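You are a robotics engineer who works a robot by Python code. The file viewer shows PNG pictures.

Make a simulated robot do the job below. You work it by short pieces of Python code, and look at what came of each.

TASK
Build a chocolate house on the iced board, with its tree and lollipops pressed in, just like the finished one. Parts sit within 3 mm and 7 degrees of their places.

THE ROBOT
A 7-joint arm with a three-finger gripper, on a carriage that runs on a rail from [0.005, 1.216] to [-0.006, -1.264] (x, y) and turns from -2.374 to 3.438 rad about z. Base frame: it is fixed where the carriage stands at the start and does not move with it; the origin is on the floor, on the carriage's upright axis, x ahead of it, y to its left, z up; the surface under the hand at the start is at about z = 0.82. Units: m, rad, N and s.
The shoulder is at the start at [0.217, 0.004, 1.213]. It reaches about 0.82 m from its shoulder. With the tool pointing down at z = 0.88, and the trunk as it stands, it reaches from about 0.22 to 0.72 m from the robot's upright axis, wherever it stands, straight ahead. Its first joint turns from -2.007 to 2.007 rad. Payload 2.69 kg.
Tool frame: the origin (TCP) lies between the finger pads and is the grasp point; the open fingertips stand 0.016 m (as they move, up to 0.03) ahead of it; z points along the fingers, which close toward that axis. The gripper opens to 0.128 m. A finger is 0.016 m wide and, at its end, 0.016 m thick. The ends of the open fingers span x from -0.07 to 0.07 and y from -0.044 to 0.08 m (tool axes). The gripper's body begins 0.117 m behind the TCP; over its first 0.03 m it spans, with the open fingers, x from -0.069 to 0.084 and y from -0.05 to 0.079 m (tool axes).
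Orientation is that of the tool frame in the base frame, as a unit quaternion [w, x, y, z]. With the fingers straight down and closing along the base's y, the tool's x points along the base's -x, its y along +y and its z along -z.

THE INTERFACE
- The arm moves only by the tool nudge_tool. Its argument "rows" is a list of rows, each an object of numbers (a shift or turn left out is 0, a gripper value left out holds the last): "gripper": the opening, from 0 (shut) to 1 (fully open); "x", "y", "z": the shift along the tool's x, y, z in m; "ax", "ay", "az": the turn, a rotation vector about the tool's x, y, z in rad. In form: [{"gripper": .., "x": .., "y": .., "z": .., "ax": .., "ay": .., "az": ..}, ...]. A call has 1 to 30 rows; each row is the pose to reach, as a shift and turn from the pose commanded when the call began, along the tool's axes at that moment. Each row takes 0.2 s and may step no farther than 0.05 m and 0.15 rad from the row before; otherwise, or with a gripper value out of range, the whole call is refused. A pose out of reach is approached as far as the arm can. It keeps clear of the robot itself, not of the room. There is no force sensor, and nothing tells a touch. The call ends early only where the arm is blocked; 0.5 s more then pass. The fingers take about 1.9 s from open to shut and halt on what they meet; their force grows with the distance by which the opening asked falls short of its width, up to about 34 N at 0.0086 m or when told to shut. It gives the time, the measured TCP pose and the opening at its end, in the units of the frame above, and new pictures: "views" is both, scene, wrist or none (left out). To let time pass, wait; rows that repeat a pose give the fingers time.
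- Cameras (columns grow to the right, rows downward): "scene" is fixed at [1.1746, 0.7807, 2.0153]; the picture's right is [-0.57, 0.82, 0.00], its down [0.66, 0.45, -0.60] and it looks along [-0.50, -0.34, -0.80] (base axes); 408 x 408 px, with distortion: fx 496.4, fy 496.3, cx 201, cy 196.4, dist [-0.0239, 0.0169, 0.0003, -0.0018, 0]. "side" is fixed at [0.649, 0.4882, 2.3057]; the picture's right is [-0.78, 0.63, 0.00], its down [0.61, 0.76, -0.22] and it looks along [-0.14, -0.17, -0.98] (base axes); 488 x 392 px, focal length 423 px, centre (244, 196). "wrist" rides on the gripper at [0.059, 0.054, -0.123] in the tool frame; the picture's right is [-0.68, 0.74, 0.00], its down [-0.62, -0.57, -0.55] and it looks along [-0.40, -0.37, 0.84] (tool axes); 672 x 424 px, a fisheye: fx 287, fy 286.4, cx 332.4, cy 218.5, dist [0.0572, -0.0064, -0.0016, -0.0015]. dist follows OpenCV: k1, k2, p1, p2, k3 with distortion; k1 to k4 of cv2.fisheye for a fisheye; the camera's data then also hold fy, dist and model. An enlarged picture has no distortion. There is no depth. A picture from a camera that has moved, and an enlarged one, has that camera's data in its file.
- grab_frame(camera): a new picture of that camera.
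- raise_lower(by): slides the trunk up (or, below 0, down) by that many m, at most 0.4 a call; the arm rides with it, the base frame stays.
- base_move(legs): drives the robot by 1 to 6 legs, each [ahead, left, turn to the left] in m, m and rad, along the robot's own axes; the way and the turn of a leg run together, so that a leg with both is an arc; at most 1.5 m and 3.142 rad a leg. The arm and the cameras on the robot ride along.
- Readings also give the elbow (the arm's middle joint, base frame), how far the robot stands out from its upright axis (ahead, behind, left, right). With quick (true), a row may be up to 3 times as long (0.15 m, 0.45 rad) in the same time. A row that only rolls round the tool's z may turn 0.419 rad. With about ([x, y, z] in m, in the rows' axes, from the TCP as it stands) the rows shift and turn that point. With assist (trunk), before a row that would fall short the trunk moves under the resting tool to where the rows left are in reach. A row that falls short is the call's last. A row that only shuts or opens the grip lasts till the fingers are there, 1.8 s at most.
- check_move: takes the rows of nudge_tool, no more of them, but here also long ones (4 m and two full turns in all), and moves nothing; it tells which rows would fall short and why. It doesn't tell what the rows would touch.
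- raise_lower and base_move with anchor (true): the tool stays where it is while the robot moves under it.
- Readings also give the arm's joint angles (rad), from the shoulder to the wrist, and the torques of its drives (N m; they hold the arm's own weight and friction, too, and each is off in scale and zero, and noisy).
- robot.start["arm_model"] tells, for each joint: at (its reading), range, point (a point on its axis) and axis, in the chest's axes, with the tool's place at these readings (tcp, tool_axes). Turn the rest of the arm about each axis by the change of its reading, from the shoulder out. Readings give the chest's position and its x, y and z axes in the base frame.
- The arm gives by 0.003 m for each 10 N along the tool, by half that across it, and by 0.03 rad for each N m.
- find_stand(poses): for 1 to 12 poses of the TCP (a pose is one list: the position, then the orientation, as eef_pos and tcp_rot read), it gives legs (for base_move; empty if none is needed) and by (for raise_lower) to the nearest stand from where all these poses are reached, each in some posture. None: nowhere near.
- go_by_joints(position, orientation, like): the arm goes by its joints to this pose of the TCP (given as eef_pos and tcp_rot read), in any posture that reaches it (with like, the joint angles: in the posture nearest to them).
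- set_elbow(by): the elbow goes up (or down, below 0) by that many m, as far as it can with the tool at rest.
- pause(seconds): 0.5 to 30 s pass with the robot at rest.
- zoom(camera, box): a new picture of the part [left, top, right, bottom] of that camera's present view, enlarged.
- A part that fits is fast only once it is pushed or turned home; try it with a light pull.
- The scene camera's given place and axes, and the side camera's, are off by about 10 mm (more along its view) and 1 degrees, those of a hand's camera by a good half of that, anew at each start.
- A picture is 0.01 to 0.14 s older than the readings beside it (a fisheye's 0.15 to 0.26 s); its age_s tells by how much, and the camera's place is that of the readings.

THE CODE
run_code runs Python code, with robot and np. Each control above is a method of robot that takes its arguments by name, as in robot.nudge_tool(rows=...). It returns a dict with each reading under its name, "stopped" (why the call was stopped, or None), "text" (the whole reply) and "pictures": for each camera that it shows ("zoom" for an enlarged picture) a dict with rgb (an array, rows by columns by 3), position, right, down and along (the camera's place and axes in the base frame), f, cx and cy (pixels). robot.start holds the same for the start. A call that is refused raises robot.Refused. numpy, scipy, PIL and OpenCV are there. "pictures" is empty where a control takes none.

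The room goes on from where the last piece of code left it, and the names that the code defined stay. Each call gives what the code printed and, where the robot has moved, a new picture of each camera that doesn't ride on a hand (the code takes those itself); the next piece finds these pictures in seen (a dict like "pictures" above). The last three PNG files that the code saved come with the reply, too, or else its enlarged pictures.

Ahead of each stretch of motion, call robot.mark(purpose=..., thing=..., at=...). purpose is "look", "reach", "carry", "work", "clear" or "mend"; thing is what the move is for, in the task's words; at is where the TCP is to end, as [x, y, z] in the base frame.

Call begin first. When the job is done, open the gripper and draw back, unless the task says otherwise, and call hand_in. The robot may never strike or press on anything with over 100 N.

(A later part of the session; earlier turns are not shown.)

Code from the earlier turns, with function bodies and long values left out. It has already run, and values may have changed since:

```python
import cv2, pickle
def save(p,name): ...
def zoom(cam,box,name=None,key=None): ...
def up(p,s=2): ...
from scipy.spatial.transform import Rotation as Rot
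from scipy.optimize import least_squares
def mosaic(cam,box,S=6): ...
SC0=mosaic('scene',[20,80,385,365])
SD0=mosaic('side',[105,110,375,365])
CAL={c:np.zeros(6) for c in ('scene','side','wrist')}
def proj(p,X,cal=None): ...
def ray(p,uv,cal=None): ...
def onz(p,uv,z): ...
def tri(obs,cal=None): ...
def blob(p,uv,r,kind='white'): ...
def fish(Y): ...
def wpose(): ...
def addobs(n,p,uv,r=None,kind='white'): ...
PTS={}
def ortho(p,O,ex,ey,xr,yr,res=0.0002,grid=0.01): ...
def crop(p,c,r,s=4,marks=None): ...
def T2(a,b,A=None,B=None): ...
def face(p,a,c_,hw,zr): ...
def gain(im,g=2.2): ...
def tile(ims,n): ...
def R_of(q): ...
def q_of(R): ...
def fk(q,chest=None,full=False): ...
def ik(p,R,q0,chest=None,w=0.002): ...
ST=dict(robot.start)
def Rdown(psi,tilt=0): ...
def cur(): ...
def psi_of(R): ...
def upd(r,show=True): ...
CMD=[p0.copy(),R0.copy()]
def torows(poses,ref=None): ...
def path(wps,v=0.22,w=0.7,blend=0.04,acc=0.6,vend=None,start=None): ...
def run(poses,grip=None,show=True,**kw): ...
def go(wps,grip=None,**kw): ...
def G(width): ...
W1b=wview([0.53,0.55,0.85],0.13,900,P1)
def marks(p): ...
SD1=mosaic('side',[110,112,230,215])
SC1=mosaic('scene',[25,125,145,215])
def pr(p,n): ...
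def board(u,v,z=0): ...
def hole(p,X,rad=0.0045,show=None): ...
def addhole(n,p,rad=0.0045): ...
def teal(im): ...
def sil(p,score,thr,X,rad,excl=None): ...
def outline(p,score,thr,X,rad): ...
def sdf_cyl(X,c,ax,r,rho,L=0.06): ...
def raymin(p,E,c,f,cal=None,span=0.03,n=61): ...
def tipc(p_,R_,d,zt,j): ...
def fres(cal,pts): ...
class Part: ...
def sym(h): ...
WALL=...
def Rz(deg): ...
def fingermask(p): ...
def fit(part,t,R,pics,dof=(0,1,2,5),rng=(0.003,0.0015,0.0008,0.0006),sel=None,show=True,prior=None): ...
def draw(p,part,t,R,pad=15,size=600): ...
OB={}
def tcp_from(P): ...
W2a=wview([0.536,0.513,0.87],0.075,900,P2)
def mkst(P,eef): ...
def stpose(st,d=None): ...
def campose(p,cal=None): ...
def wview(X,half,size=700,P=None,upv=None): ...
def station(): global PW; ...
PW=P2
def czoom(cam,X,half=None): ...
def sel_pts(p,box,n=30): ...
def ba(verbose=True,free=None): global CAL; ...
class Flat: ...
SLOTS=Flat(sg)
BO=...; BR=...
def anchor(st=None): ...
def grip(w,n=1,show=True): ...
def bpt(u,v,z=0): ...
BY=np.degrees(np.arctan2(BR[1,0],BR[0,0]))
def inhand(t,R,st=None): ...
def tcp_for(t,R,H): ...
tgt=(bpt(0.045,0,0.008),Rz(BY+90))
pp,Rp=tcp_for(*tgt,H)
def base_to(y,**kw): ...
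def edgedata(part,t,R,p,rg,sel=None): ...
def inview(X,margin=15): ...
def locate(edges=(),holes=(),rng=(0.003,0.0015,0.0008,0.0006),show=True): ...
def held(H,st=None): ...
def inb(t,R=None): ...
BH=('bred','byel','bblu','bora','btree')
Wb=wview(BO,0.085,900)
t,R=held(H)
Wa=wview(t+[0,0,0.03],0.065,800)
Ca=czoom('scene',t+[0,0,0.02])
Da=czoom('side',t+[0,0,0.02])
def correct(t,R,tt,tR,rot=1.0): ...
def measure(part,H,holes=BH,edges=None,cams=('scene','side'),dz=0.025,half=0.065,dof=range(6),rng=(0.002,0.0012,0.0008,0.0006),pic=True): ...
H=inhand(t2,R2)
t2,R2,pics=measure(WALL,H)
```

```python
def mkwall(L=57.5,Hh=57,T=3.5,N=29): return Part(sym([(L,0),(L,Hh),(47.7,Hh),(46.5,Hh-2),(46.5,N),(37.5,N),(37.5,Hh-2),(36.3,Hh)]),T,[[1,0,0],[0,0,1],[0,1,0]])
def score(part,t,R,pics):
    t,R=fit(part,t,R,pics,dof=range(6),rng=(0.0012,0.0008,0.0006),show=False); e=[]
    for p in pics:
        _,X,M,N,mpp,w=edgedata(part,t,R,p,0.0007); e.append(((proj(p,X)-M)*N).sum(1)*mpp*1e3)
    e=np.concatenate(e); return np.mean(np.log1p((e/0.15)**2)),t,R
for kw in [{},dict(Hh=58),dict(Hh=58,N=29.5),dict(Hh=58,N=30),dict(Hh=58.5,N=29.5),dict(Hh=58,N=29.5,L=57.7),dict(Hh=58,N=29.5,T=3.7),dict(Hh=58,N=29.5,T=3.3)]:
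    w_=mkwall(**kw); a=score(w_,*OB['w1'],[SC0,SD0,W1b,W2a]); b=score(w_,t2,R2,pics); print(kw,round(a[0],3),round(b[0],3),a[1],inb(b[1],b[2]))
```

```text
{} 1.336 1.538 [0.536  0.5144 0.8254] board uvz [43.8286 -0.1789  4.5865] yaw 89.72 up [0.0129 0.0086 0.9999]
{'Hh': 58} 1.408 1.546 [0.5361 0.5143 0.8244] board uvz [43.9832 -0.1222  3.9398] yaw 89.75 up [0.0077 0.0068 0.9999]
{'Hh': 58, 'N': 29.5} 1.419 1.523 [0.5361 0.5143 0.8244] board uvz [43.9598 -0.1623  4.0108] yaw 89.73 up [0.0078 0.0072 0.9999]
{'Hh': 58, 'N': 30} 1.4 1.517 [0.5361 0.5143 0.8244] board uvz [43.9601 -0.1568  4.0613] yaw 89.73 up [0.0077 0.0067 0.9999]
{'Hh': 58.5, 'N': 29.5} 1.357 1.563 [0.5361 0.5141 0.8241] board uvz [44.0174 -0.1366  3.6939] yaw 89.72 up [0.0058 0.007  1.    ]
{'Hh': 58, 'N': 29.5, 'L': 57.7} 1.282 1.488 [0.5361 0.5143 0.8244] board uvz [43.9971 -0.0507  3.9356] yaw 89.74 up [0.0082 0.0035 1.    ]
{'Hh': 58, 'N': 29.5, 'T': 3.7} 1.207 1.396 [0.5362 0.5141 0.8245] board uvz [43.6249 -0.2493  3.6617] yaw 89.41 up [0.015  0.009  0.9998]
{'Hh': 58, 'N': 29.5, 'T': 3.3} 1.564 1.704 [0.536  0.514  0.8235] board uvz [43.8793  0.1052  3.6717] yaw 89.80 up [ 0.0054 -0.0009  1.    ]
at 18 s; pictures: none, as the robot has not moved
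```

```python
def search(mk,kw,steps,sets,it=3):
    def f(kw):
        pt=mk(**kw); return sum(score(pt,*s)[0] for s in sets)
    best=f(kw)
    for _ in range(it):
        for k_,s in steps.items():
            for sg in(1,-1):
                while True:
                    k2=dict(kw); k2[k_]=round(kw[k_]+sg*s,3); v=f(k2)
                    if v<best-1e-3: best,kw=v,k2
                    else: break
        print(kw,best)
    return kw
def mkwall(L=57.5,Hh=57,T=3.5,N=29,n=4.5): return Part(sym([(L,0),(L,Hh),(43.2+n,Hh),(42+n,Hh-2),(42+n,N),(42-n,N),(42-n,Hh-2),(40.8-n,Hh)]),T,[[1,0,0],[0,0,1],[0,1,0]])
kw=search(mkwall,dict(L=57.8,Hh=58,T=3.9,N=29.5,n=4.5),dict(T=0.1,L=0.2,Hh=0.3,N=0.3,n=0.15),[(*OB['w1'],[SC0,SD0,W1b,W2a]),(t2,R2,pics)],2)
WALL=mkwall(**kw); a=score(WALL,*OB['w1'],[SC0,SD0,W1b,W2a]); b=score(WALL,t2,R2,pics); print(a,inb(b[1],b[2]))
save(tile([draw(p,WALL,b[1],b[2],size=700) for p in pics[:2]],2),'a.png')
```

```text
{'L': 57.8, 'Hh': 57.4, 'T': 3.8, 'N': 29.5, 'n': 4.8} 2.0661225424025957
{'L': 57.8, 'Hh': 57.7, 'T': 3.8, 'N': 29.2, 'n': 4.8} 2.0203410123422696
(np.float64(0.9462627215622978), array([0.5363, 0.5144, 0.8249]), array([[ 0.0024, -1.    ,  0.0035],
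       [ 1.    ,  0.0024,  0.0006],
       [-0.0007,  0.0035,  1.    ]])) board uvz [44.2453  0.0082  3.9784] yaw 89.56 up [0.0041 0.0025 1.    ]
at 18 s; pictures: a.png
```

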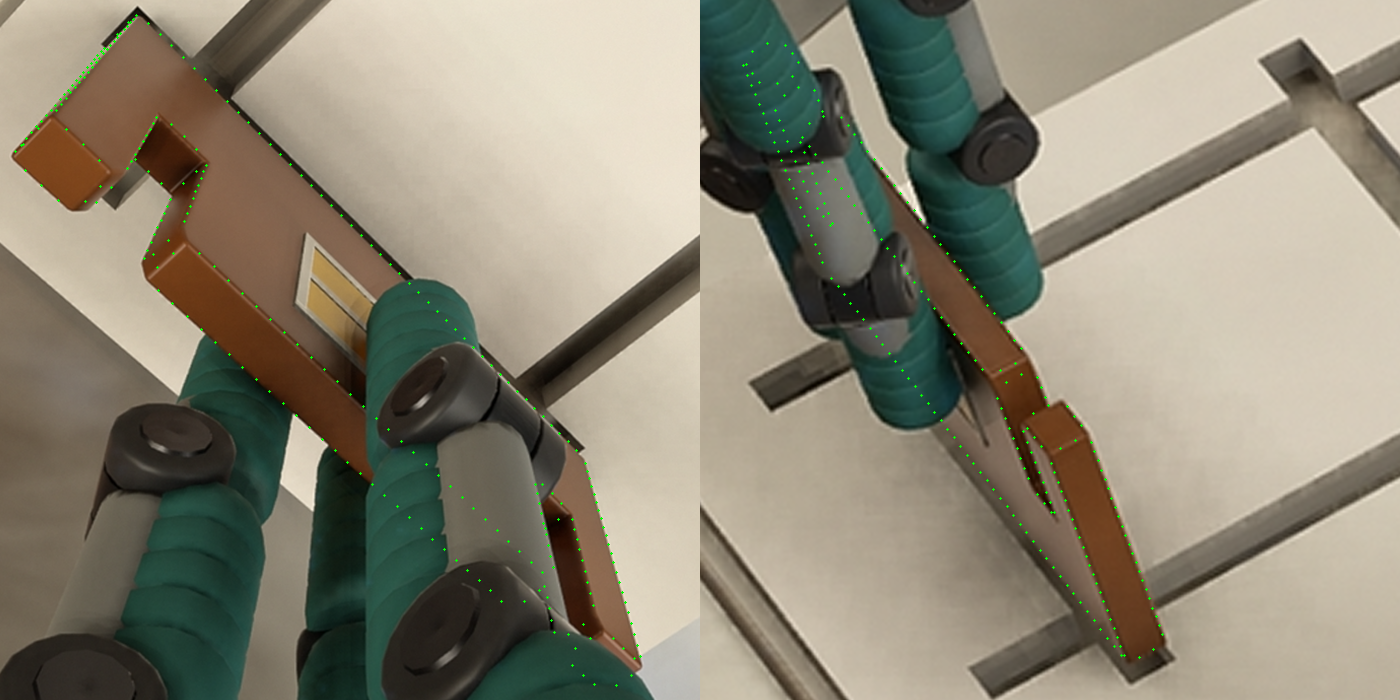

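```python
WALL=mkwall(L=57.85,Hh=57.7,T=3.85,N=29.2,n=4.8)
t2,R2=fit(WALL,b[1],b[2],pics,dof=range(6),rng=(0.001,0.0006)); print(inb(t2,R2))
def bottomline(part,t,R,p,zmax=0.001):
    _,X,M,N,mpp,w=edgedata(part,t,R,p,0.0009); L=(X-t)@R; m=(L[:,2]<zmax)&(abs(abs(L[:,1])-part.half)<1e-5)
    tt,d=ray(p,M[m]); Y=tt+d*((X[m][:,2]-tt[2])/d[:,2])[:,None]; return (Y-BO)@BR*1e3
Y=bottomline(WALL,t2,R2,pics[0]); print(np.round(Y[np.argsort(Y[:,1])][:,:2].T,1))
Y=bottomline(WALL,t2,R2,pics[1]); print(np.round(Y[np.argsort(Y[:,1])][:,:2].T,1))
```

```text
fit t [ 0.6444 -0.1594  0.8481] yaw 72.25 up [0.0035 0.0009 1.    ] med 0.13 n [205, 149, 163]
board uvz [44.3172  0.0495  3.8775] yaw 89.60 up [0.0031 0.0019 1.    ]
[[ 39.4  39.4  39.3  39.4  40.3  40.3  40.3  40.3  39.4  40.3  40.3  40.4  40.4  40.4  40.4  40.4  40.5  40.5  40.5  40.6  40.5  40.5  40.5  40.5
   40.6  40.6  40.6  40.6  40.7  40.6  40.7  40.8  41.3  40.8  40.8  40.9  41. ]
 [-55.5 -53.  -50.5 -47.9 -45.4 -42.9 -40.3 -37.8 -35.3 -32.8 -30.2 -27.7 -25.2 -22.7 -20.1 -17.6 -15.1 -12.6 -10.   -7.5  -5.   -2.4   0.1   2.6
    5.1  27.9  30.4  32.9  35.4  38.   40.5  43.   45.6  48.1  50.6  53.2  55.7]]
[[ 48.   47.4  46.6  47.6  47.   47.3  47.7  47.5  47.7  47.4  47.4  47.6  47.5  47.5  47.6  48.3  48.3  48.3  48.5  48.5  48.4  48.4  48.3  48.4
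   48.5  48.3  48.4  47.9  48.3  47.5  48.1]
 [-55.5 -53.1 -50.8 -43.  -40.6  -7.7  -5.1  -2.6  -0.1   2.4   4.9   7.5  10.   12.5  15.   17.7  20.2  22.8  25.3  27.8  30.3  32.9  35.4  37.9
   40.4  42.9  45.5  47.9  50.5  52.9  55.5]]
at 18 s; pictures: none, as the robot has not moved
```

```python
H=inhand(t2,R2)
Rt=Rz(BY+90); Rseen=Rz(BY+89.6)
a=correct(t2,Rseen,bpt(0.0449,0,0.002),Rt); b_=correct(t2,Rseen,bpt(0.0449,0,-0.003),Rt)
run([a,((a[0]+b_[0])/2,a[1]),b_])
t2,R2,pics=measure(WALL,H)
```

```text
t=19.2 p [ 0.648  -0.1599  0.9046] psi 162.44 z [ 0.0026  0.0168 -0.9999] open 0.0156 stop None 
   q [0.454, -0.229, 1.103, 1.286, -0.208, 0.876, -1.731] tq [0.65, 0.84, -21.08, -4.57, -0.08, 0.18, 0.02]
locate d [ 0.7538  0.6151 -0.5918  1.5796  2.7364 -0.4418] med 0.04 n [343] 3 
   true [ 0.6489 -0.1606  0.9045] psi 162.44 true-cmd [ 1.9267  0.5155 -1.1445] [ 7.2394 -7.2125  0.8878]
pred board uvz [44.7272  0.139  -3.1359] yaw 89.60 up [-0.0033 -0.0046  1.    ]
fit t [ 0.6453 -0.1595  0.8409] yaw 72.53 up [-0.0119 -0.0031  0.9999] med 0.16 n [211, 146, 174]
seen board uvz [45.1829  0.218  -3.3097] yaw 89.88 up [-0.0104 -0.0065  0.9999]
at 19 s; pictures: scene, side, a.png
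```

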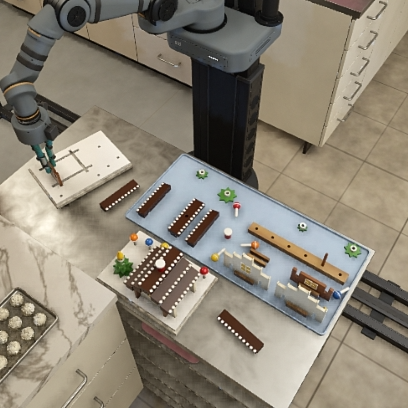

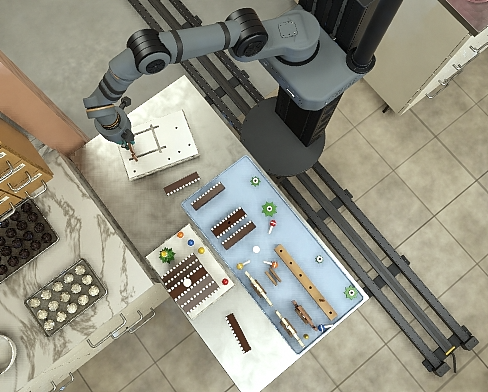

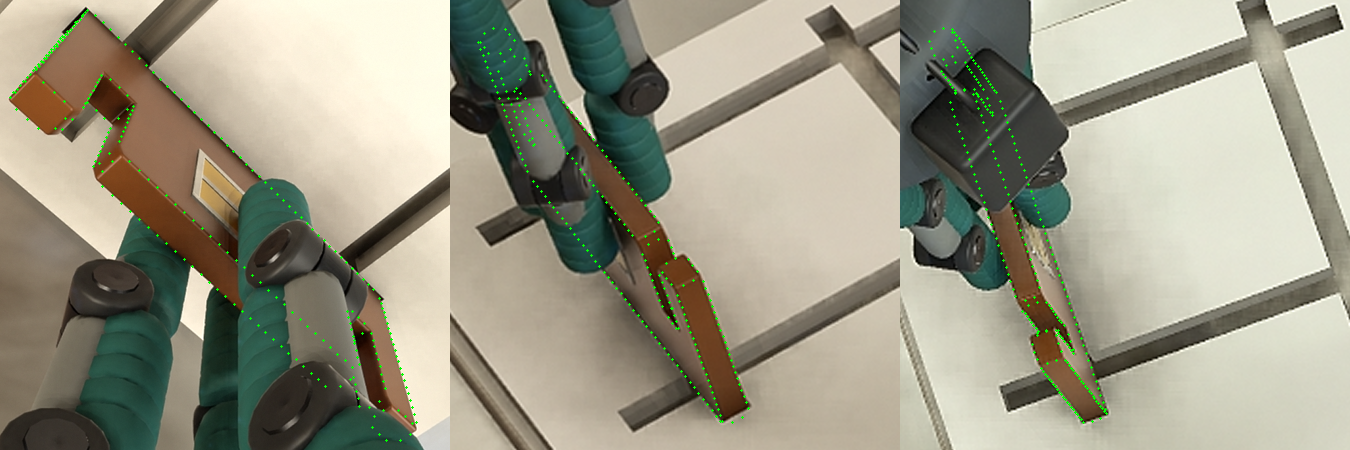

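```python
H=inhand(t2,R2)
a=correct(t2,R2,bpt(0.045,0,-0.010),Rz(BY+90),rot=0.6)
go([a],v=0.03)
t2,R2,pics=measure(WALL,H,pic=False)
```

```text
t=19.8 p [ 0.6481 -0.1586  0.901 ] psi 162.59 z [-0.0024  0.0032 -1.    ] open 0.0156 stop None 
   q [0.447, -0.227, 1.119, 1.272, -0.223, 0.878, -1.716] tq [0.45, 0.75, -17.33, -3.65, 0.44, 0.23, -0.02]
locate d [ 0.2621 -1.7136  1.8846  6.3224  2.3934 -0.9937] med 0.05 n [346] 3 
   true [ 0.6487 -0.1611  0.9025] psi 162.56 true-cmd [1.4184 0.0415 3.4918] [ 4.6522 -7.4686  1.6627]
pred board uvz [44.7309 -0.7582 -5.3525] yaw 90.00 up [-0.0052 -0.0002  1.    ]
fit t [ 0.6448 -0.1598  0.8385] yaw 72.57 up [-0.0042 -0.0078  1.    ] med 0.15 n [188, 137, 170]
seen board uvz [44.8535 -0.256  -5.7355] yaw 89.91 up [-0.0017 -0.0087  1.    ]
at 20 s; pictures: scene, side, 147_zoom.png, 148_zoom.png, 149_zoom.png
```

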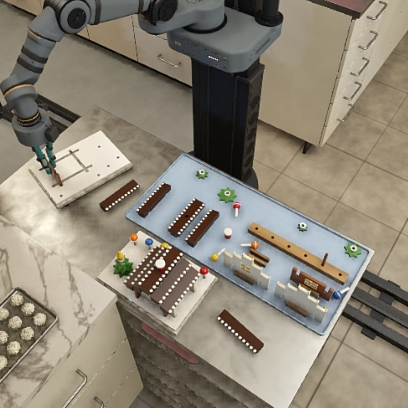

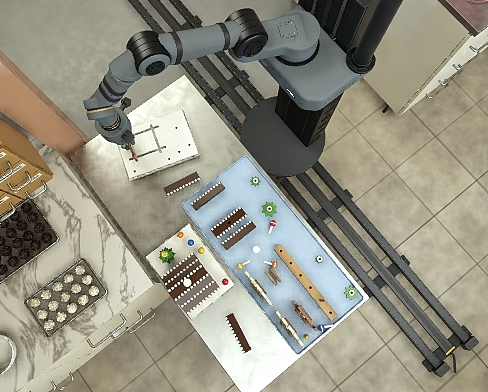

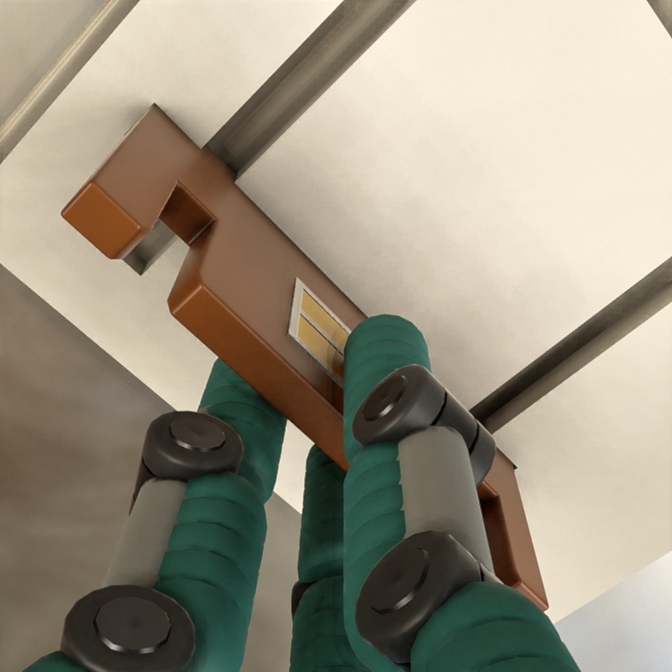

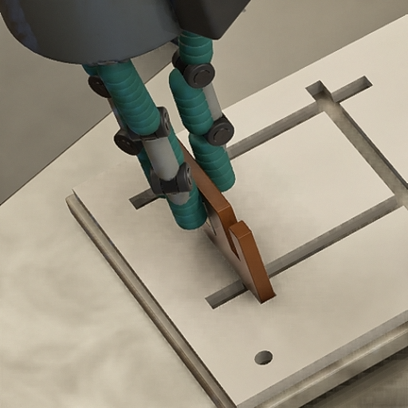

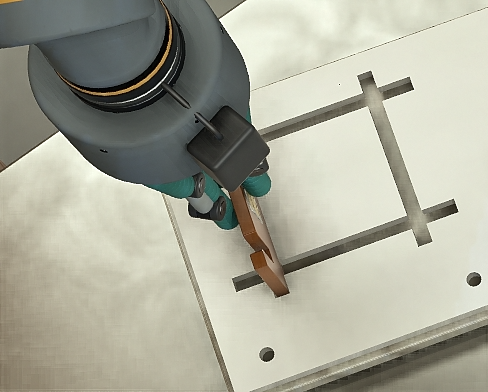

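```python
for n in ('m1_0','m6_10','m2_10','m5_0','m3_10','m4_0','pB_0','pA_10','pRa_0','pD_0'): print(n,PTS[n],round((PTS[n][2]-BO[2])*1e3,1))
ims=[ortho(p,bpt(-0.045,-0.0585),BR[:,0],[0,0,1],(-0.01,0.01),(-0.014,0.004),0.00005,0.002) for p in (SC1,SD1)]
ims.append(ortho(pics[0],bpt(0.0,-0.0465),BR[:,0],[0,0,1],(0.01,0.03),(-0.014,0.004),0.00005,0.002))
save(tile(ims,3),'a.png')
```

```text
m1_0 [0.8237 0.2924 0.9117] 67.4
m6_10 [0.7041 0.4342 0.9115] 67.3
m2_10 [0.7038 0.32   0.9318] 87.6
m5_0 [0.8245 0.4065 0.9315] 87.3
m3_10 [0.7041 0.3461 0.9596] 115.4
m4_0 [0.8244 0.3802 0.9597] 115.5
pB_0 [0.6008 0.3184 0.8398] -4.4
pA_10 [0.4797 0.1416 0.8392] -5.0
pRa_0 [0.6006 0.2586 0.8476] 3.4
pD_0 [0.7458 0.5232 0.8356] -8.7
at 20 s; pictures: a.png
```

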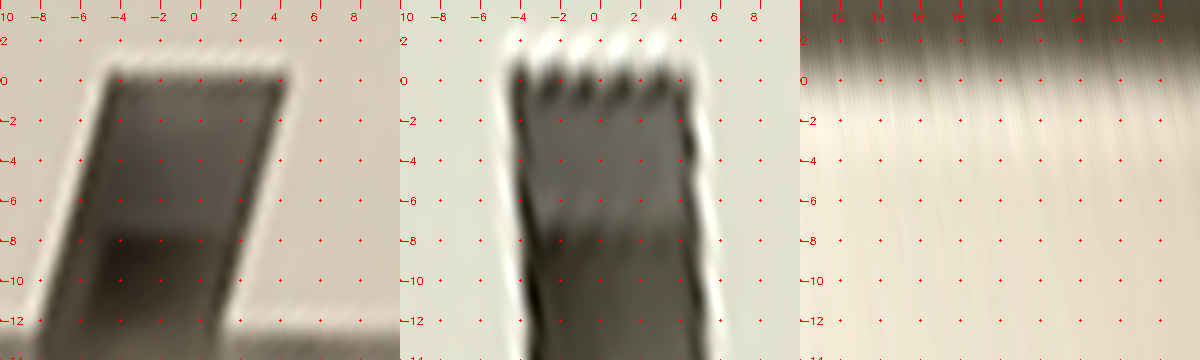

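```python
robot.mark(purpose='work',thing='first side wall, pressed into its slot',at=[0.648,-0.160,0.900])
go([(CMD[0]+[0,0,-0.0035],CMD[1])],v=0.02)
t2,R2,pics=measure(WALL,H)
```

```text
t=20.5 p [ 0.6481 -0.1586  0.9009] psi 162.43 z [-0.0007  0.0044 -1.    ] open 0.0156 stop None 
   q [0.445, -0.225, 1.124, 1.264, -0.225, 0.885, -1.719] tq [0.12, 1.81, -13.72, -2.7, -0.15, -0.26, 0.07]
locate d [ 0.015  -1.2419 -0.5036 -0.3241 -3.0564 -0.024 ] med 0.03 n [344] 3 
   true [ 0.6484 -0.1606  0.9   ] psi 162.58 true-cmd [1.1832 0.4704 4.5345] [ -1.5424 -12.0924   2.0623]
pred board uvz [44.7773 -0.7085 -7.832 ] yaw 90.02 up [-0.0115  0.0043  0.9999]
fit t [ 0.6447 -0.1598  0.8361] yaw 72.50 up [-0.0059 -0.0003  1.    ] med 0.15 n [179, 144, 167]
seen board uvz [44.7637 -0.2879 -8.1158] yaw 89.84 up [-0.0055 -0.0021  1.    ]
at 21 s; pictures: scene, side, a.png
```

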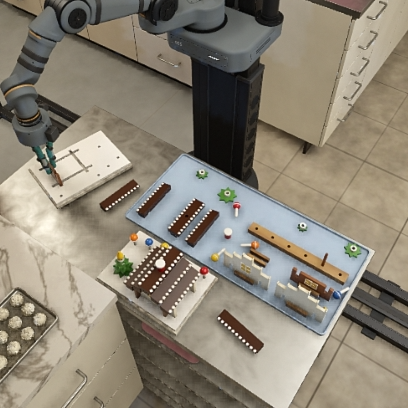

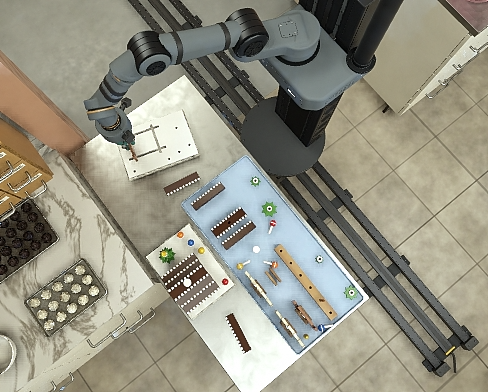

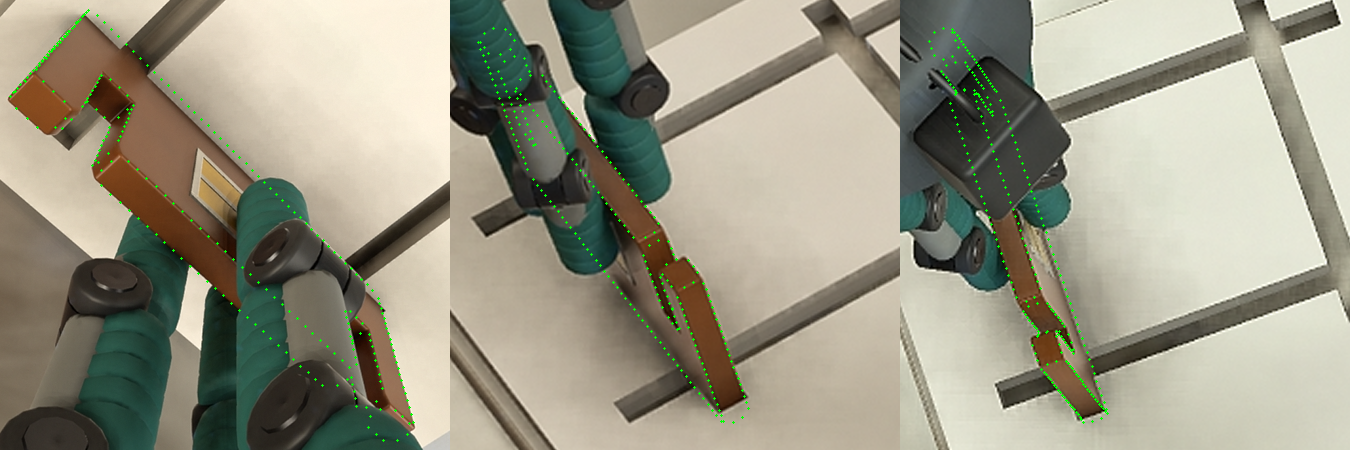

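```python
go([(CMD[0]+[0,0,0.0075],CMD[1])],v=0.03)
t2,R2,pics=measure(WALL,H,pic=False); save(draw(pics[1],WALL,t2,R2,size=250),'a.png')
```

```text
t=21.1 p [ 0.6479 -0.1586  0.9012] psi 162.59 z [-0.0019  0.006  -1.    ] open 0.0156 stop None 
   q [0.449, -0.229, 1.112, 1.283, -0.218, 0.873, -1.721] tq [0.71, 0.49, -21.3, -4.05, -0.02, 0.76, 0.15]
locate d [ 0.4982 -1.2373 -1.4784 -1.1824 -0.6259 -0.6722] med 0.03 n [345] 3 
   true [ 0.6485 -0.1607  0.9   ] psi 162.57 true-cmd [ 1.3029  0.3912 -2.9643] [  0.0161 -10.4326   1.9298]
pred board uvz [44.7847 -0.6849 -7.8236] yaw 90.01 up [-0.0094  0.0033  1.    ]
fit t [ 0.6444 -0.1599  0.8364] yaw 72.40 up [-0.002   0.0008  1.    ] med 0.15 n [181, 139, 158]
seen board uvz [44.5312 -0.4593 -7.7725] yaw 89.74 up [-0.0021  0.0002  1.    ]
at 21 s; pictures: scene, side, a.png
```

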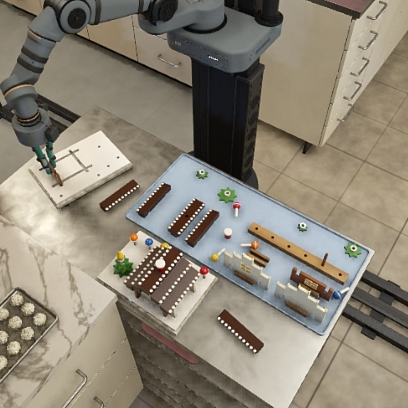

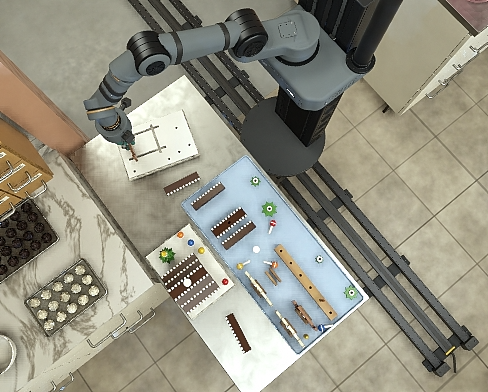

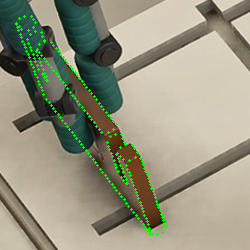

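```python
OB['W1']=(bpt(0.0448,-0.0003,-0.008),Rz(BY+89.9))
def hover(p,Rt,yb,grip=None,lift=None,via=(),v=0.22):
    """leave upward, swing the arm to where it must be after the drive, then drive"""
    dy=0 if yb is None else yb-ST['chest position'][1]
    wps=([(CMD[0]+[0,0,lift],CMD[1])] if lift else [])+list(via)+[(np.array(p)-[0,dy,0],Rt)]
    go(wps,grip=grip,blend=0.03,v=v,show=yb is None)
    if yb is not None: base_to(yb)
def small(im,s=0.5): save(cv2.resize(im,None,fx=s,fy=s,interpolation=cv2.INTER_AREA),'a.png')
robot.mark(purpose='clear',thing='first side wall',at=[0.648,-0.160,0.96])
grip(0.030,show=False)
OB['w2']=fit(WALL,*OB['w2'],[SC0,SD0],dof=range(6)); t,R=OB['w2']
robot.mark(purpose='reach',thing='second side wall',at=[float(t[0]+0.004),float(t[1]),0.89])
hover([t[0]+0.004,t[1],0.95],Rdown(180),0.44,lift=0.06)
station(); Wa=wview(t+[0,-0.02,0.03],0.07,800)
HH=('h1','h2','h3','h4','h6')
locate([(WALL,t,R,Wa)],HH); save(draw(Wa,WALL,t,R,size=400),'a.png')
```

```text
fit t [0.5364 0.6744 0.8243] yaw 89.87 up [0.0057 0.0016 1.    ] med 0.12 n [270, 144]
t=28.1 p [0.5415 0.6703 0.9512] psi -179.92 z [-0.0028  0.0057 -1.    ] open 0.0305 stop None 
   q [-0.024, -0.588, 0.822, 1.716, -0.175, 0.696, -1.14] tq [0.27, 1.06, -18.41, -3.87, -0.1, -0.14, 0.05]
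   base [0.0013, 0.4428, 0.002] [0.0015, 0.4353, 1.2332]
locate d [ 0.1163  1.259  -1.8637  1.2189  1.6582 -0.5742] med 0.09 n [145] 2 
   true [0.5418 0.671  0.9493] psi -179.92 true-cmd [-0.5711  1.2191 -0.7228] [5.7412 1.4089 1.4397]
at 28 s; pictures: scene, side, a.png
```

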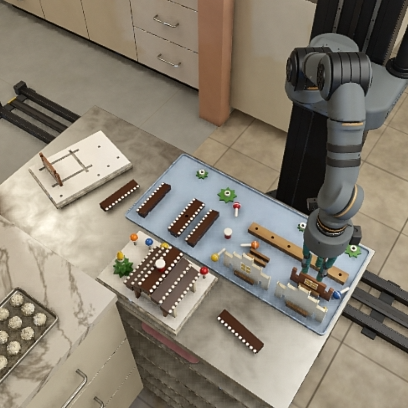

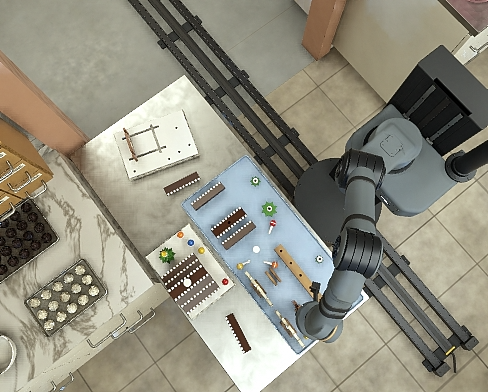

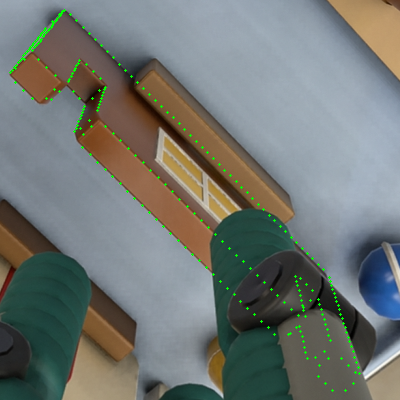

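```python
def above(X,p): return X[:,2]>BO[2]+0.001
def fitb(part,t,R,pics,**kw): return fit(part,t,R,pics,sel=lambda S,p:(S@R.T+t)[:,2]>BO[2]+0.001,**kw)
OB['W1']=fitb(WALL,*OB['W1'],[czoom('scene',BO+[0.02,0,0.02]),czoom('side',BO+[0.02,0,0.02])],dof=range(6),rng=(0.0012,0.0008,0.0006)); print(inb(*OB['W1']))
anchor(); go([([t[0]+0.004,t[1],0.8905],Rdown(179.87))],v=0.1,show=False); grip(0.008)
station(); Wa=wview(t+[0,-0.02,0.04],0.06,800); Ca=czoom('scene',t+[0,0,0.04]); locate([],HH)
t,R=fit(WALL,t,R,[Wa,Ca],dof=range(6)); H=inhand(t,R); print(H[0]); anchor()
tgt=(bpt(-0.045,0,0.006),Rz(BY+90)); pp,Rp=tcp_for(*tgt,H)
robot.mark(purpose='carry',thing='second side wall',at=[float(a) for a in pp-[0,0,0.014]])
go([(CMD[0]+[0,0,0.075],CMD[1])],v=0.15,show=False)
base_to(0.0)
go([(pp+[0,0,0.05],Rp),(pp,Rp)],blend=0.03)
def notwalls(X,p): return np.ones(len(X),bool)
t2,R2,pics=measure(WALL,H,rng=(0.003,0.0015,0.0008,0.0006))
```

```text
fit t [ 0.6447 -0.1606  0.836 ] yaw 72.62 up [0.0008 0.0034 1.    ] med 0.14 n [184, 201]
board uvz [44.9767 -1.0157 -8.2057] yaw 89.96 up [-0.0003  0.0035  1.    ]
t=30.3 p [0.5391 0.6724 0.8921] psi 179.92 z [ 0.0014 -0.0042 -1.    ] open 0.0157 stop None 
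   q [-0.035, -0.59, 0.983, 1.684, -0.152, 0.552, -1.073] tq [0.05, 1.42, -18.76, -3.71, -0.13, 0.04, 0.02]
locate d [ 0.7432  1.2223 -0.2035  0.0189 -0.1784 -1.7063] med 0.01 n [] 2 
   true [0.5401 0.6738 0.8922] psi -179.91 true-cmd [-0.3758 -0.5873  1.7411] [-3.7101 -2.1597  3.9094]
fit t [0.5363 0.6745 0.8256] yaw 90.00 up [-0.0062 -0.0007  1.    ] med 0.11 n [190, 239]
[-0.0009  0.0039  0.0666]
t=36.7 p [0.5362 0.2392 0.966 ] psi -179.51 z [ 0.0029 -0.0056 -1.    ] open 0.0157 stop None 
   q [-0.038, -0.581, 0.784, 1.716, -0.206, 0.749, -1.133] tq [0.53, 1.8, -17.61, -4.34, -0.25, 0.12, 0.06]
   base [0.0021, -0.0016, 0.015] [0.0008, -0.0015, 1.2328]
t=39.7 p [ 0.567  -0.1376  0.9159] psi 163.01 z [-0.0041 -0.008  -1.    ] open 0.0157 stop None 
   q [0.517, -0.354, 0.867, 1.827, -0.152, 0.522, -1.541] tq [0.19, 0.8, -18.34, -3.21, -0.24, 0.07, 0.11]
locate d [-1.0843 -0.6932 -0.1643  1.0333  1.2187  0.2914] med 0.03 n [217] 4 
   true [ 0.5657 -0.139   0.9161] psi 163.09 true-cmd [ 2.7758 -4.4089 -0.7593] [-3.0314  0.3845  5.9791]
pred board uvz [-41.0032  -3.606    5.2371] yaw 90.34 up [-0.0005  0.003   1.    ]
fit t [ 0.5619 -0.1377  0.8493] yaw 72.82 up [-0.002   0.0075  1.    ] med 0.09 n [205, 129, 187]
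seen board uvz [-40.923   -3.8855   5.0839] yaw 90.16 up [-0.0041  0.0066  1.    ]
at 40 s; pictures: scene, side, a.png
```

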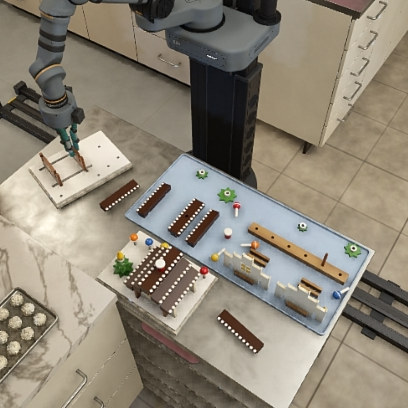

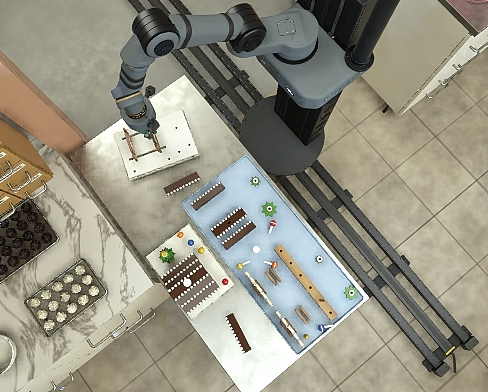

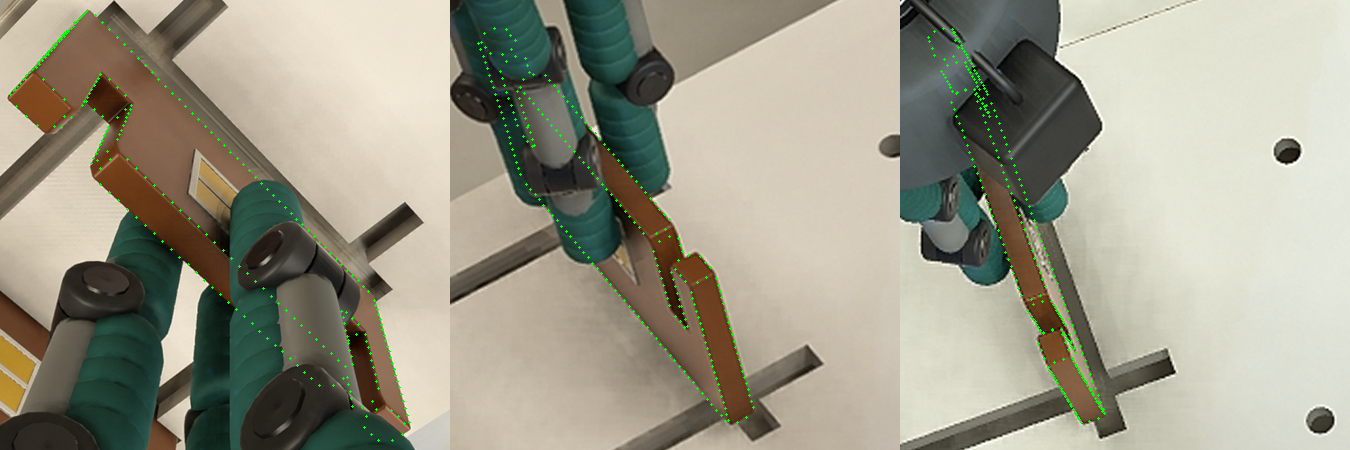

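```python
def chest():
    A=np.array(ST['chest axes']); return np.array(ST['chest position']),np.arctan2(A[0][1]-A[1][0],A[0][0]+A[1][1])
def base_to(y,**kw):
    b0,h0=chest(); e0,E0=cur(); dy=y-b0[1]
    r=robot.base_move(legs=[[0,float(dy),0]],**kw); upd(r,False); b1,h1=chest(); e1,E1=cur()
    dh=(h1-h0+Rot.from_matrix(E1@E0.T).as_rotvec()[2])/2; dR=Rz(np.degrees(dh))
    if not kw.get('anchor'):
        a=b1+dR@(CMD[0]-b0); b=CMD[0]+e1-e0; CMD[0]=np.r_[((a+b)/2)[:2],CMD[0][2]]; CMD[1]=dR@CMD[1]
    print('base',b1,round(h1,4),'tcp',e1,r['stopped'])
    return r
for n in ('byel','bblu','btree'): print(n,(hole(pics[2],PTS[n])[3]-PTS[n])*1e3 if n!='byel' else (hole(pics[1],PTS[n])[3]-PTS[n])*1e3)
H=inhand(t2,R2)
go([correct(t2,R2,bpt(-0.045,0,0.002),Rz(BY+90))],v=0.04,show=False)
t2,R2,pics=measure(WALL,H)
```

```text
byel [-0.0663 -0.1599  0.    ]
bblu [ 0.0053 -0.0335  0.    ]
btree [-0.0604  0.0068  0.    ]
locate d [ 2.3176 -1.7364  1.1084 -4.7471 -4.279  -0.3905] med 0.03 n [212] 4 
   true [ 0.5636 -0.1353  0.9148] psi 163.09 true-cmd [ 3.3301 -5.1399  1.0454] [-7.3494  0.5775  8.922 ]
pred board uvz [-44.169   -0.8192   3.8369] yaw 90.17 up [-0.0011  0.0042  1.    ]
fit t [ 0.559  -0.1333  0.8486] yaw 73.82 up [-0.0025 -0.002   1.    ] med 0.15 n [154, 126, 181]
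seen board uvz [-44.9239  -0.5601   4.3342] yaw 91.17 up [-0.0018 -0.0027  1.    ]
at 40 s; pictures: scene, side, a.png
```

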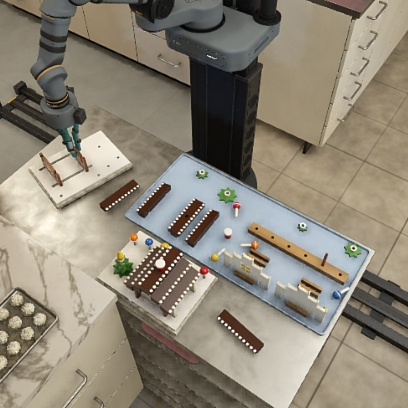

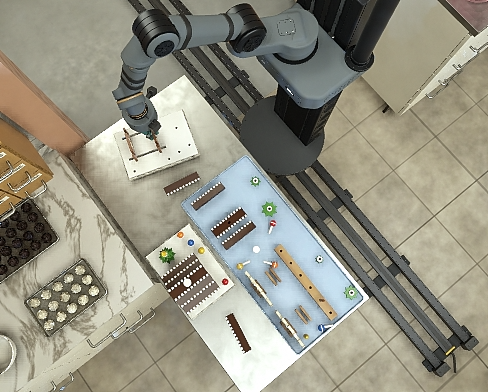

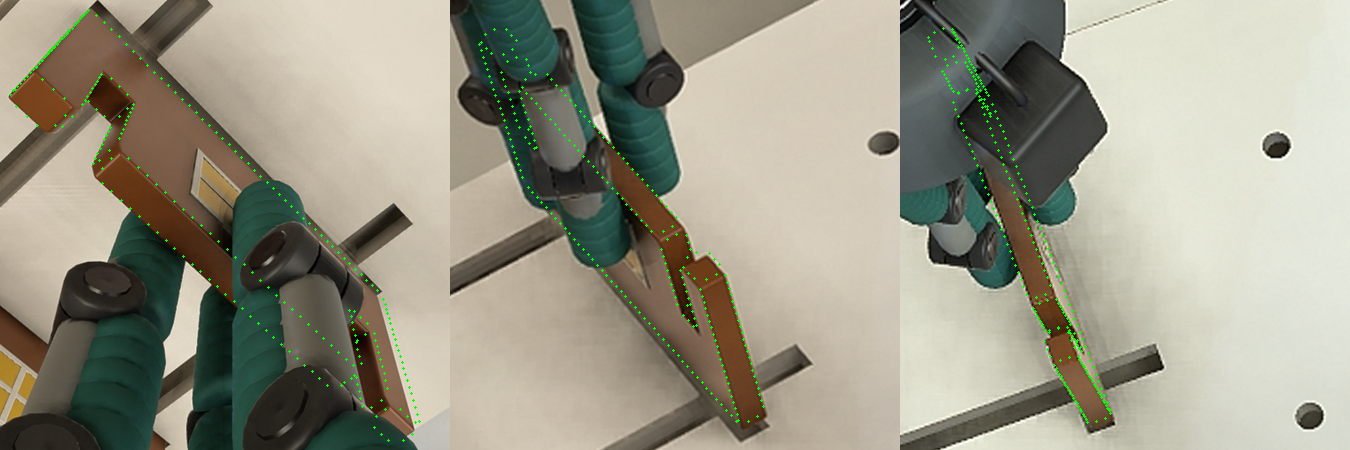

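```python
t2,R2=fit(WALL,*held(H),pics,dof=range(6),rng=(0.0005,0.0004)); print(inb(t2,R2))
Y=bottomline(WALL,t2,R2,pics[0]); print(np.round(Y[np.argsort(Y[:,1])][::3,:2].T,1))
save(tile([draw(p,WALL,t2,R2,size=450) for p in pics],3),'a.png')
```

```text
fit t [ 0.5597 -0.1336  0.8484] yaw 72.92 up [-0.0045  0.0002  1.    ] med 0.21 n [207, 89, 154]
board uvz [-44.1956  -0.6443   4.1685] yaw 90.26 up [-0.0044 -0.0012  1.    ]
[[-47.9 -47.8 -48.  -48.  -48.  -48.1 -48.1 -48.2 -47.9 -47.9 -48.5 -48.6]
 [-56.2 -43.6 -36.  -28.5 -20.9 -13.3  -5.7   1.8  27.2  34.8  42.2  49.8]]
at 40 s; pictures: a.png
```

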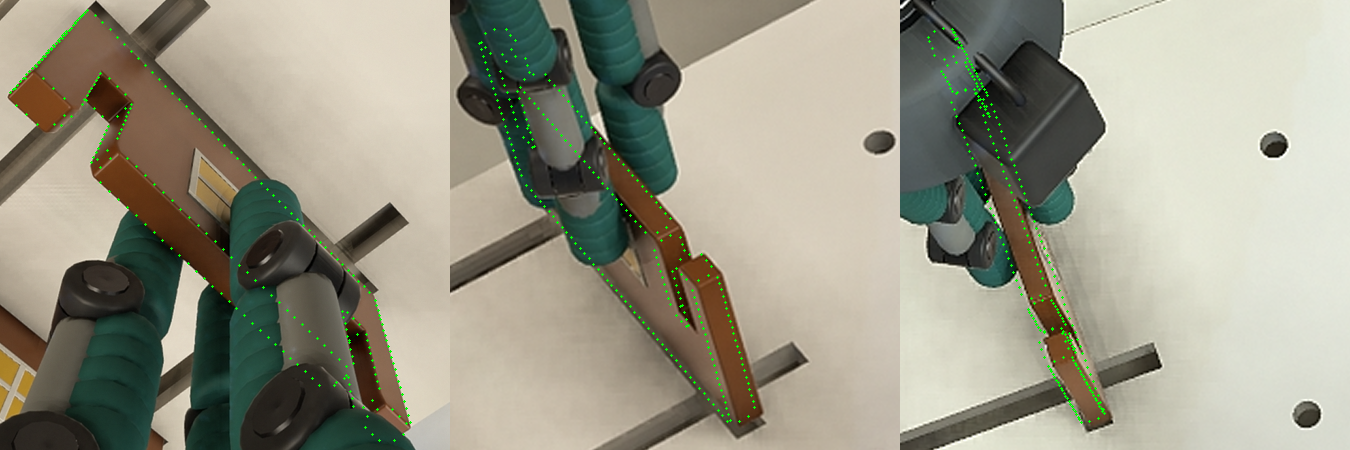

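```python
def station(wait=True):
    global PW
    if wait: upd(robot.pause(seconds=0.5),False)
    PW,_=wpose(); PW['st']=mkst(PW,ST['eef_pos']); return PW
t2,R2,pics=measure(WALL,H,rng=(0.0008,0.0005,0.0004))
```

```text
locate d [ 1.0376 -0.2547 -0.2074 -0.3873 -0.6634  0.3331] med 0.03 n [204] 4 
   true [ 0.5624 -0.134   0.9136] psi 163.10 true-cmd [ 2.0746 -3.8632 -0.1587] [-2.6922  3.9943  8.9992]
pred board uvz [-46.0596   0.2522   2.6544] yaw 90.17 up [0.0036 0.0008 1.    ]
fit t [ 0.5577 -0.1324  0.8471] yaw 72.62 up [0.0098 0.0039 0.9999] med 0.12 n [201, 133, 182]
seen board uvz [-46.455   -0.0615   2.8944] yaw 89.97 up [0.0082 0.0066 0.9999]
at 41 s; pictures: scene, side, a.png
```

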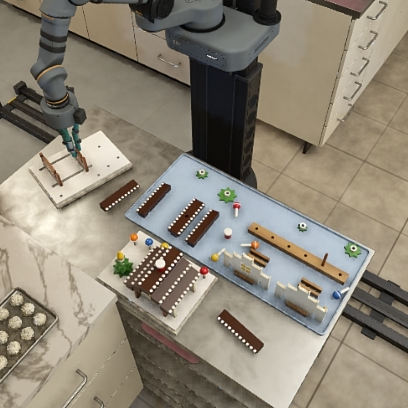

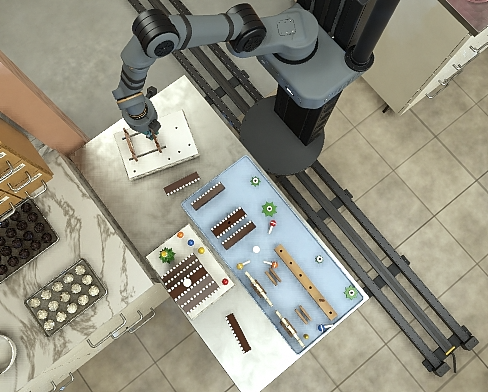

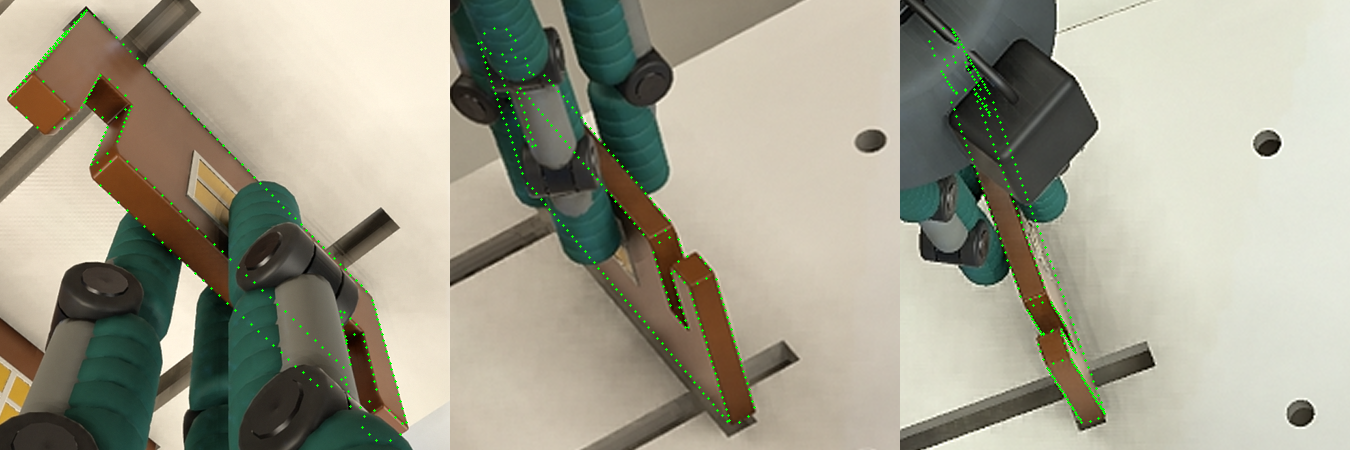

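```python
H=inhand(t2,R2)
tm=(t2+held(H)[0])/2+BR@[0.00015,0,0]
def insert(t,R,tt,tR,zs,rot=1.0):
    run([correct(t,R,np.r_[tt[:2],BO[2]+z],tR,rot) for z in zs])
insert(tm,R2,bpt(-0.045,0),Rz(BY+90),[0.002,0.001,-0.001,-0.003],rot=0.7)
t2,R2,pics=measure(WALL,H,rng=(0.0006,0.0004))
```

```text
t=42.0 p [ 0.5632 -0.1337  0.9102] psi 162.75 z [ 0.0033  0.0124 -0.9999] open 0.0157 stop None 
   q [0.525, -0.363, 0.883, 1.838, -0.096, 0.487, -1.573] tq [-0.72, -0.8, -15.23, -2.29, -0.11, 0.06, 0.01]
locate d [-0.3467  0.1193 -0.8635  0.8513  0.0512 -0.5682] med 0.03 n [210] 4 
   true [ 0.5636 -0.1345  0.91  ] psi 162.93 true-cmd [ 2.5089 -3.857   2.0481] [6.2978 2.1327 5.5962]
pred board uvz [-44.802    0.7598  -0.7862] yaw 89.79 up [ 0.0034 -0.0072  1.    ]
fit t [ 0.5598 -0.1319  0.8433] yaw 72.53 up [-0.0033 -0.0126  0.9999] med 0.12 n [193, 140, 176]
seen board uvz [-44.6016   1.0143  -0.9161] yaw 89.87 up [ 0.0006 -0.013   0.9999]
at 42 s; pictures: scene, side, a.png
```

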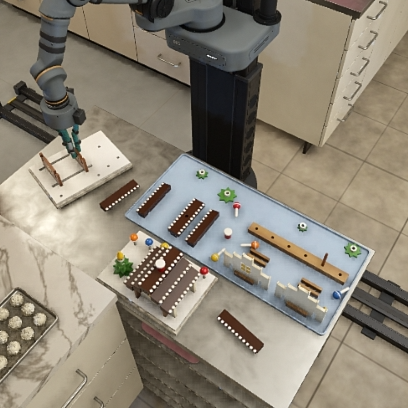

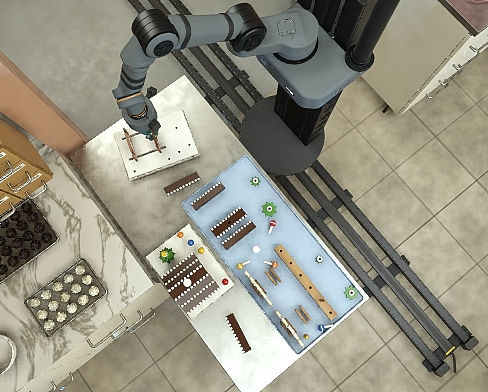

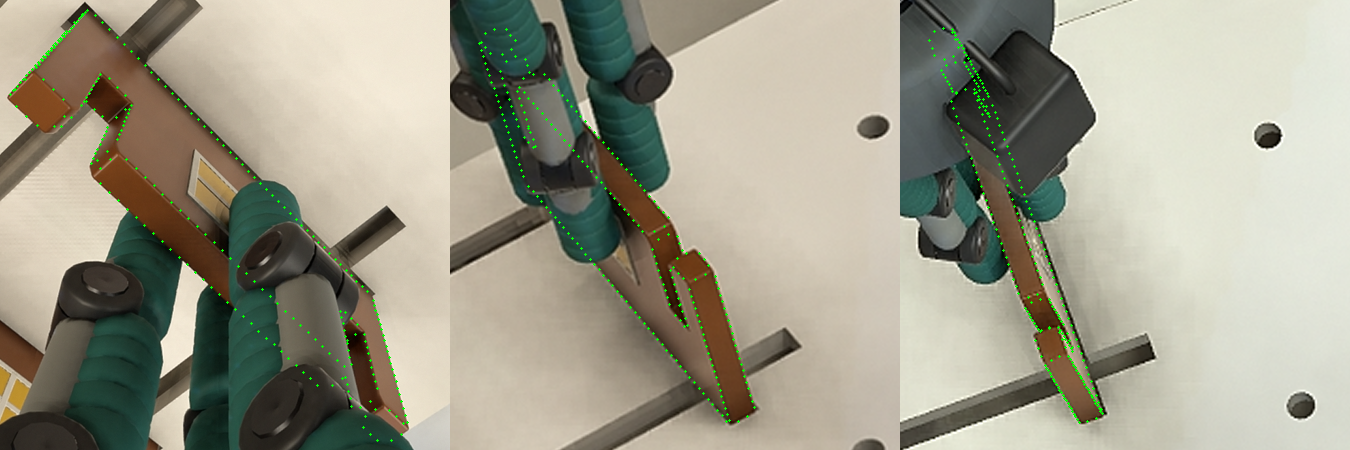

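```python
def rel(steps,show=True):
    """small steps in the board's axes (mm), from the present command"""
    p,R=CMD[0].copy(),CMD[1].copy()
    return run([(p+BR@(np.array(s[:3])*1e-3),Rz(s[3])@R if len(s)>3 else R) for s in steps],show=show)
rel([(-0.1,-0.4,1.8),(-0.2,-0.9,1.8),(-0.2,-0.9,0.3),(-0.2,-0.9,-1.5)])
t2,R2,pics=measure(WALL,H,rng=(0.0006,0.0004),pic=False); save(draw(pics[1],WALL,t2,R2,size=250),'a.png')
```

```text
t=43.5 p [ 0.563  -0.1337  0.9094] psi 162.75 z [ 0.0037  0.0152 -0.9999] open 0.0157 stop None 
   q [0.531, -0.365, 0.883, 1.843, -0.084, 0.48, -1.581] tq [0.1, -0.08, -14.53, -1.79, -0.11, 0.39, 0.01]
locate d [-0.0335 -0.2197 -0.2405  0.9038 -0.0276  0.7769] med 0.03 n [206] 4 
   true [ 0.5628 -0.1346  0.9091] psi 162.91 true-cmd [ 2.2061 -3.1162  2.7019] [ 7.8002 -5.1368  5.2526]
pred board uvz [-45.0803   0.719   -1.6564] yaw 89.78 up [-0.003  -0.0108  0.9999]
fit t [ 0.5598 -0.1315  0.8425] yaw 72.54 up [-0.0167 -0.023   0.9996] med 0.13 n [208, 134, 172]
seen board uvz [-44.7232   1.3928  -1.6825] yaw 89.88 up [-0.0091 -0.0269  0.9996]
at 44 s; pictures: scene, side, a.png
```

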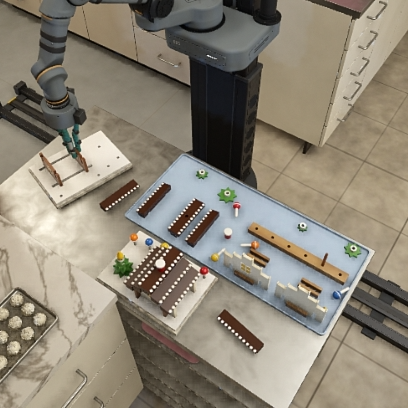

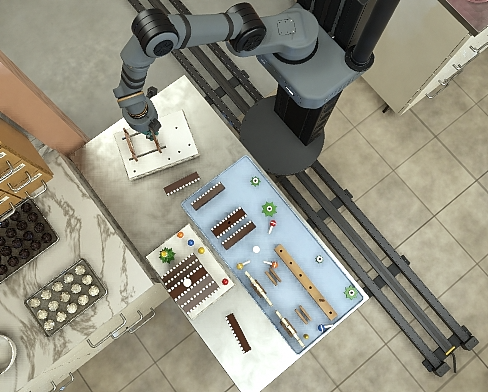

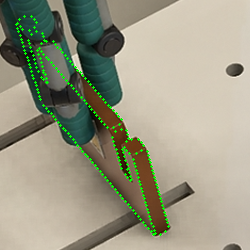

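```python
robot.mark(purpose='mend',thing='second side wall',at=[0.563,-0.135,0.903])
H=inhand(t2,R2)
OFF=[np.array([2.1,-3.8,-0.2])*1e-3,Rot.from_rotvec(np.array([1,2,7])*1e-3).as_matrix()]
def setoff(): p,R=stpose(PW['st']); OFF[:]=[p-CMD[0],R@CMD[1].T]
def cmd_for(t,R,H): p,Rt=tcp_for(t,R,H); return p-OFF[0],OFF[1].T@Rt
a=cmd_for(bpt(-0.045,-0.0001,0.001),Rz(BY+90),H)
run([(CMD[0]+[0,0,0.004],CMD[1]),a],show=False)
t2,R2,pics=measure(WALL,H,rng=(0.0006,0.0004),pic=False); save(draw(pics[1],WALL,t2,R2,size=250),'a.png')
```

```text
locate d [-0.8931  0.1241 -1.0216  1.7693 -0.935   0.573 ] med 0.04 n [204] 5 
   true [ 0.5623 -0.1326  0.9117] psi 163.08 true-cmd [ 1.1573 -2.0465 -0.249 ] [-0.4578 -3.2021  7.7997]
pred board uvz [-46.0633   1.3013   0.9281] yaw 90.05 up [-0.0054 -0.0002  1.    ]
fit t [ 0.5586 -0.1311  0.845 ] yaw 72.75 up [-0.0051 -0.0008  1.    ] med 0.12 n [208, 122, 182]
seen board uvz [-46.0207   1.404    0.7526] yaw 90.09 up [-0.0046 -0.0022  1.    ]
at 46 s; pictures: scene, side, a.png
```

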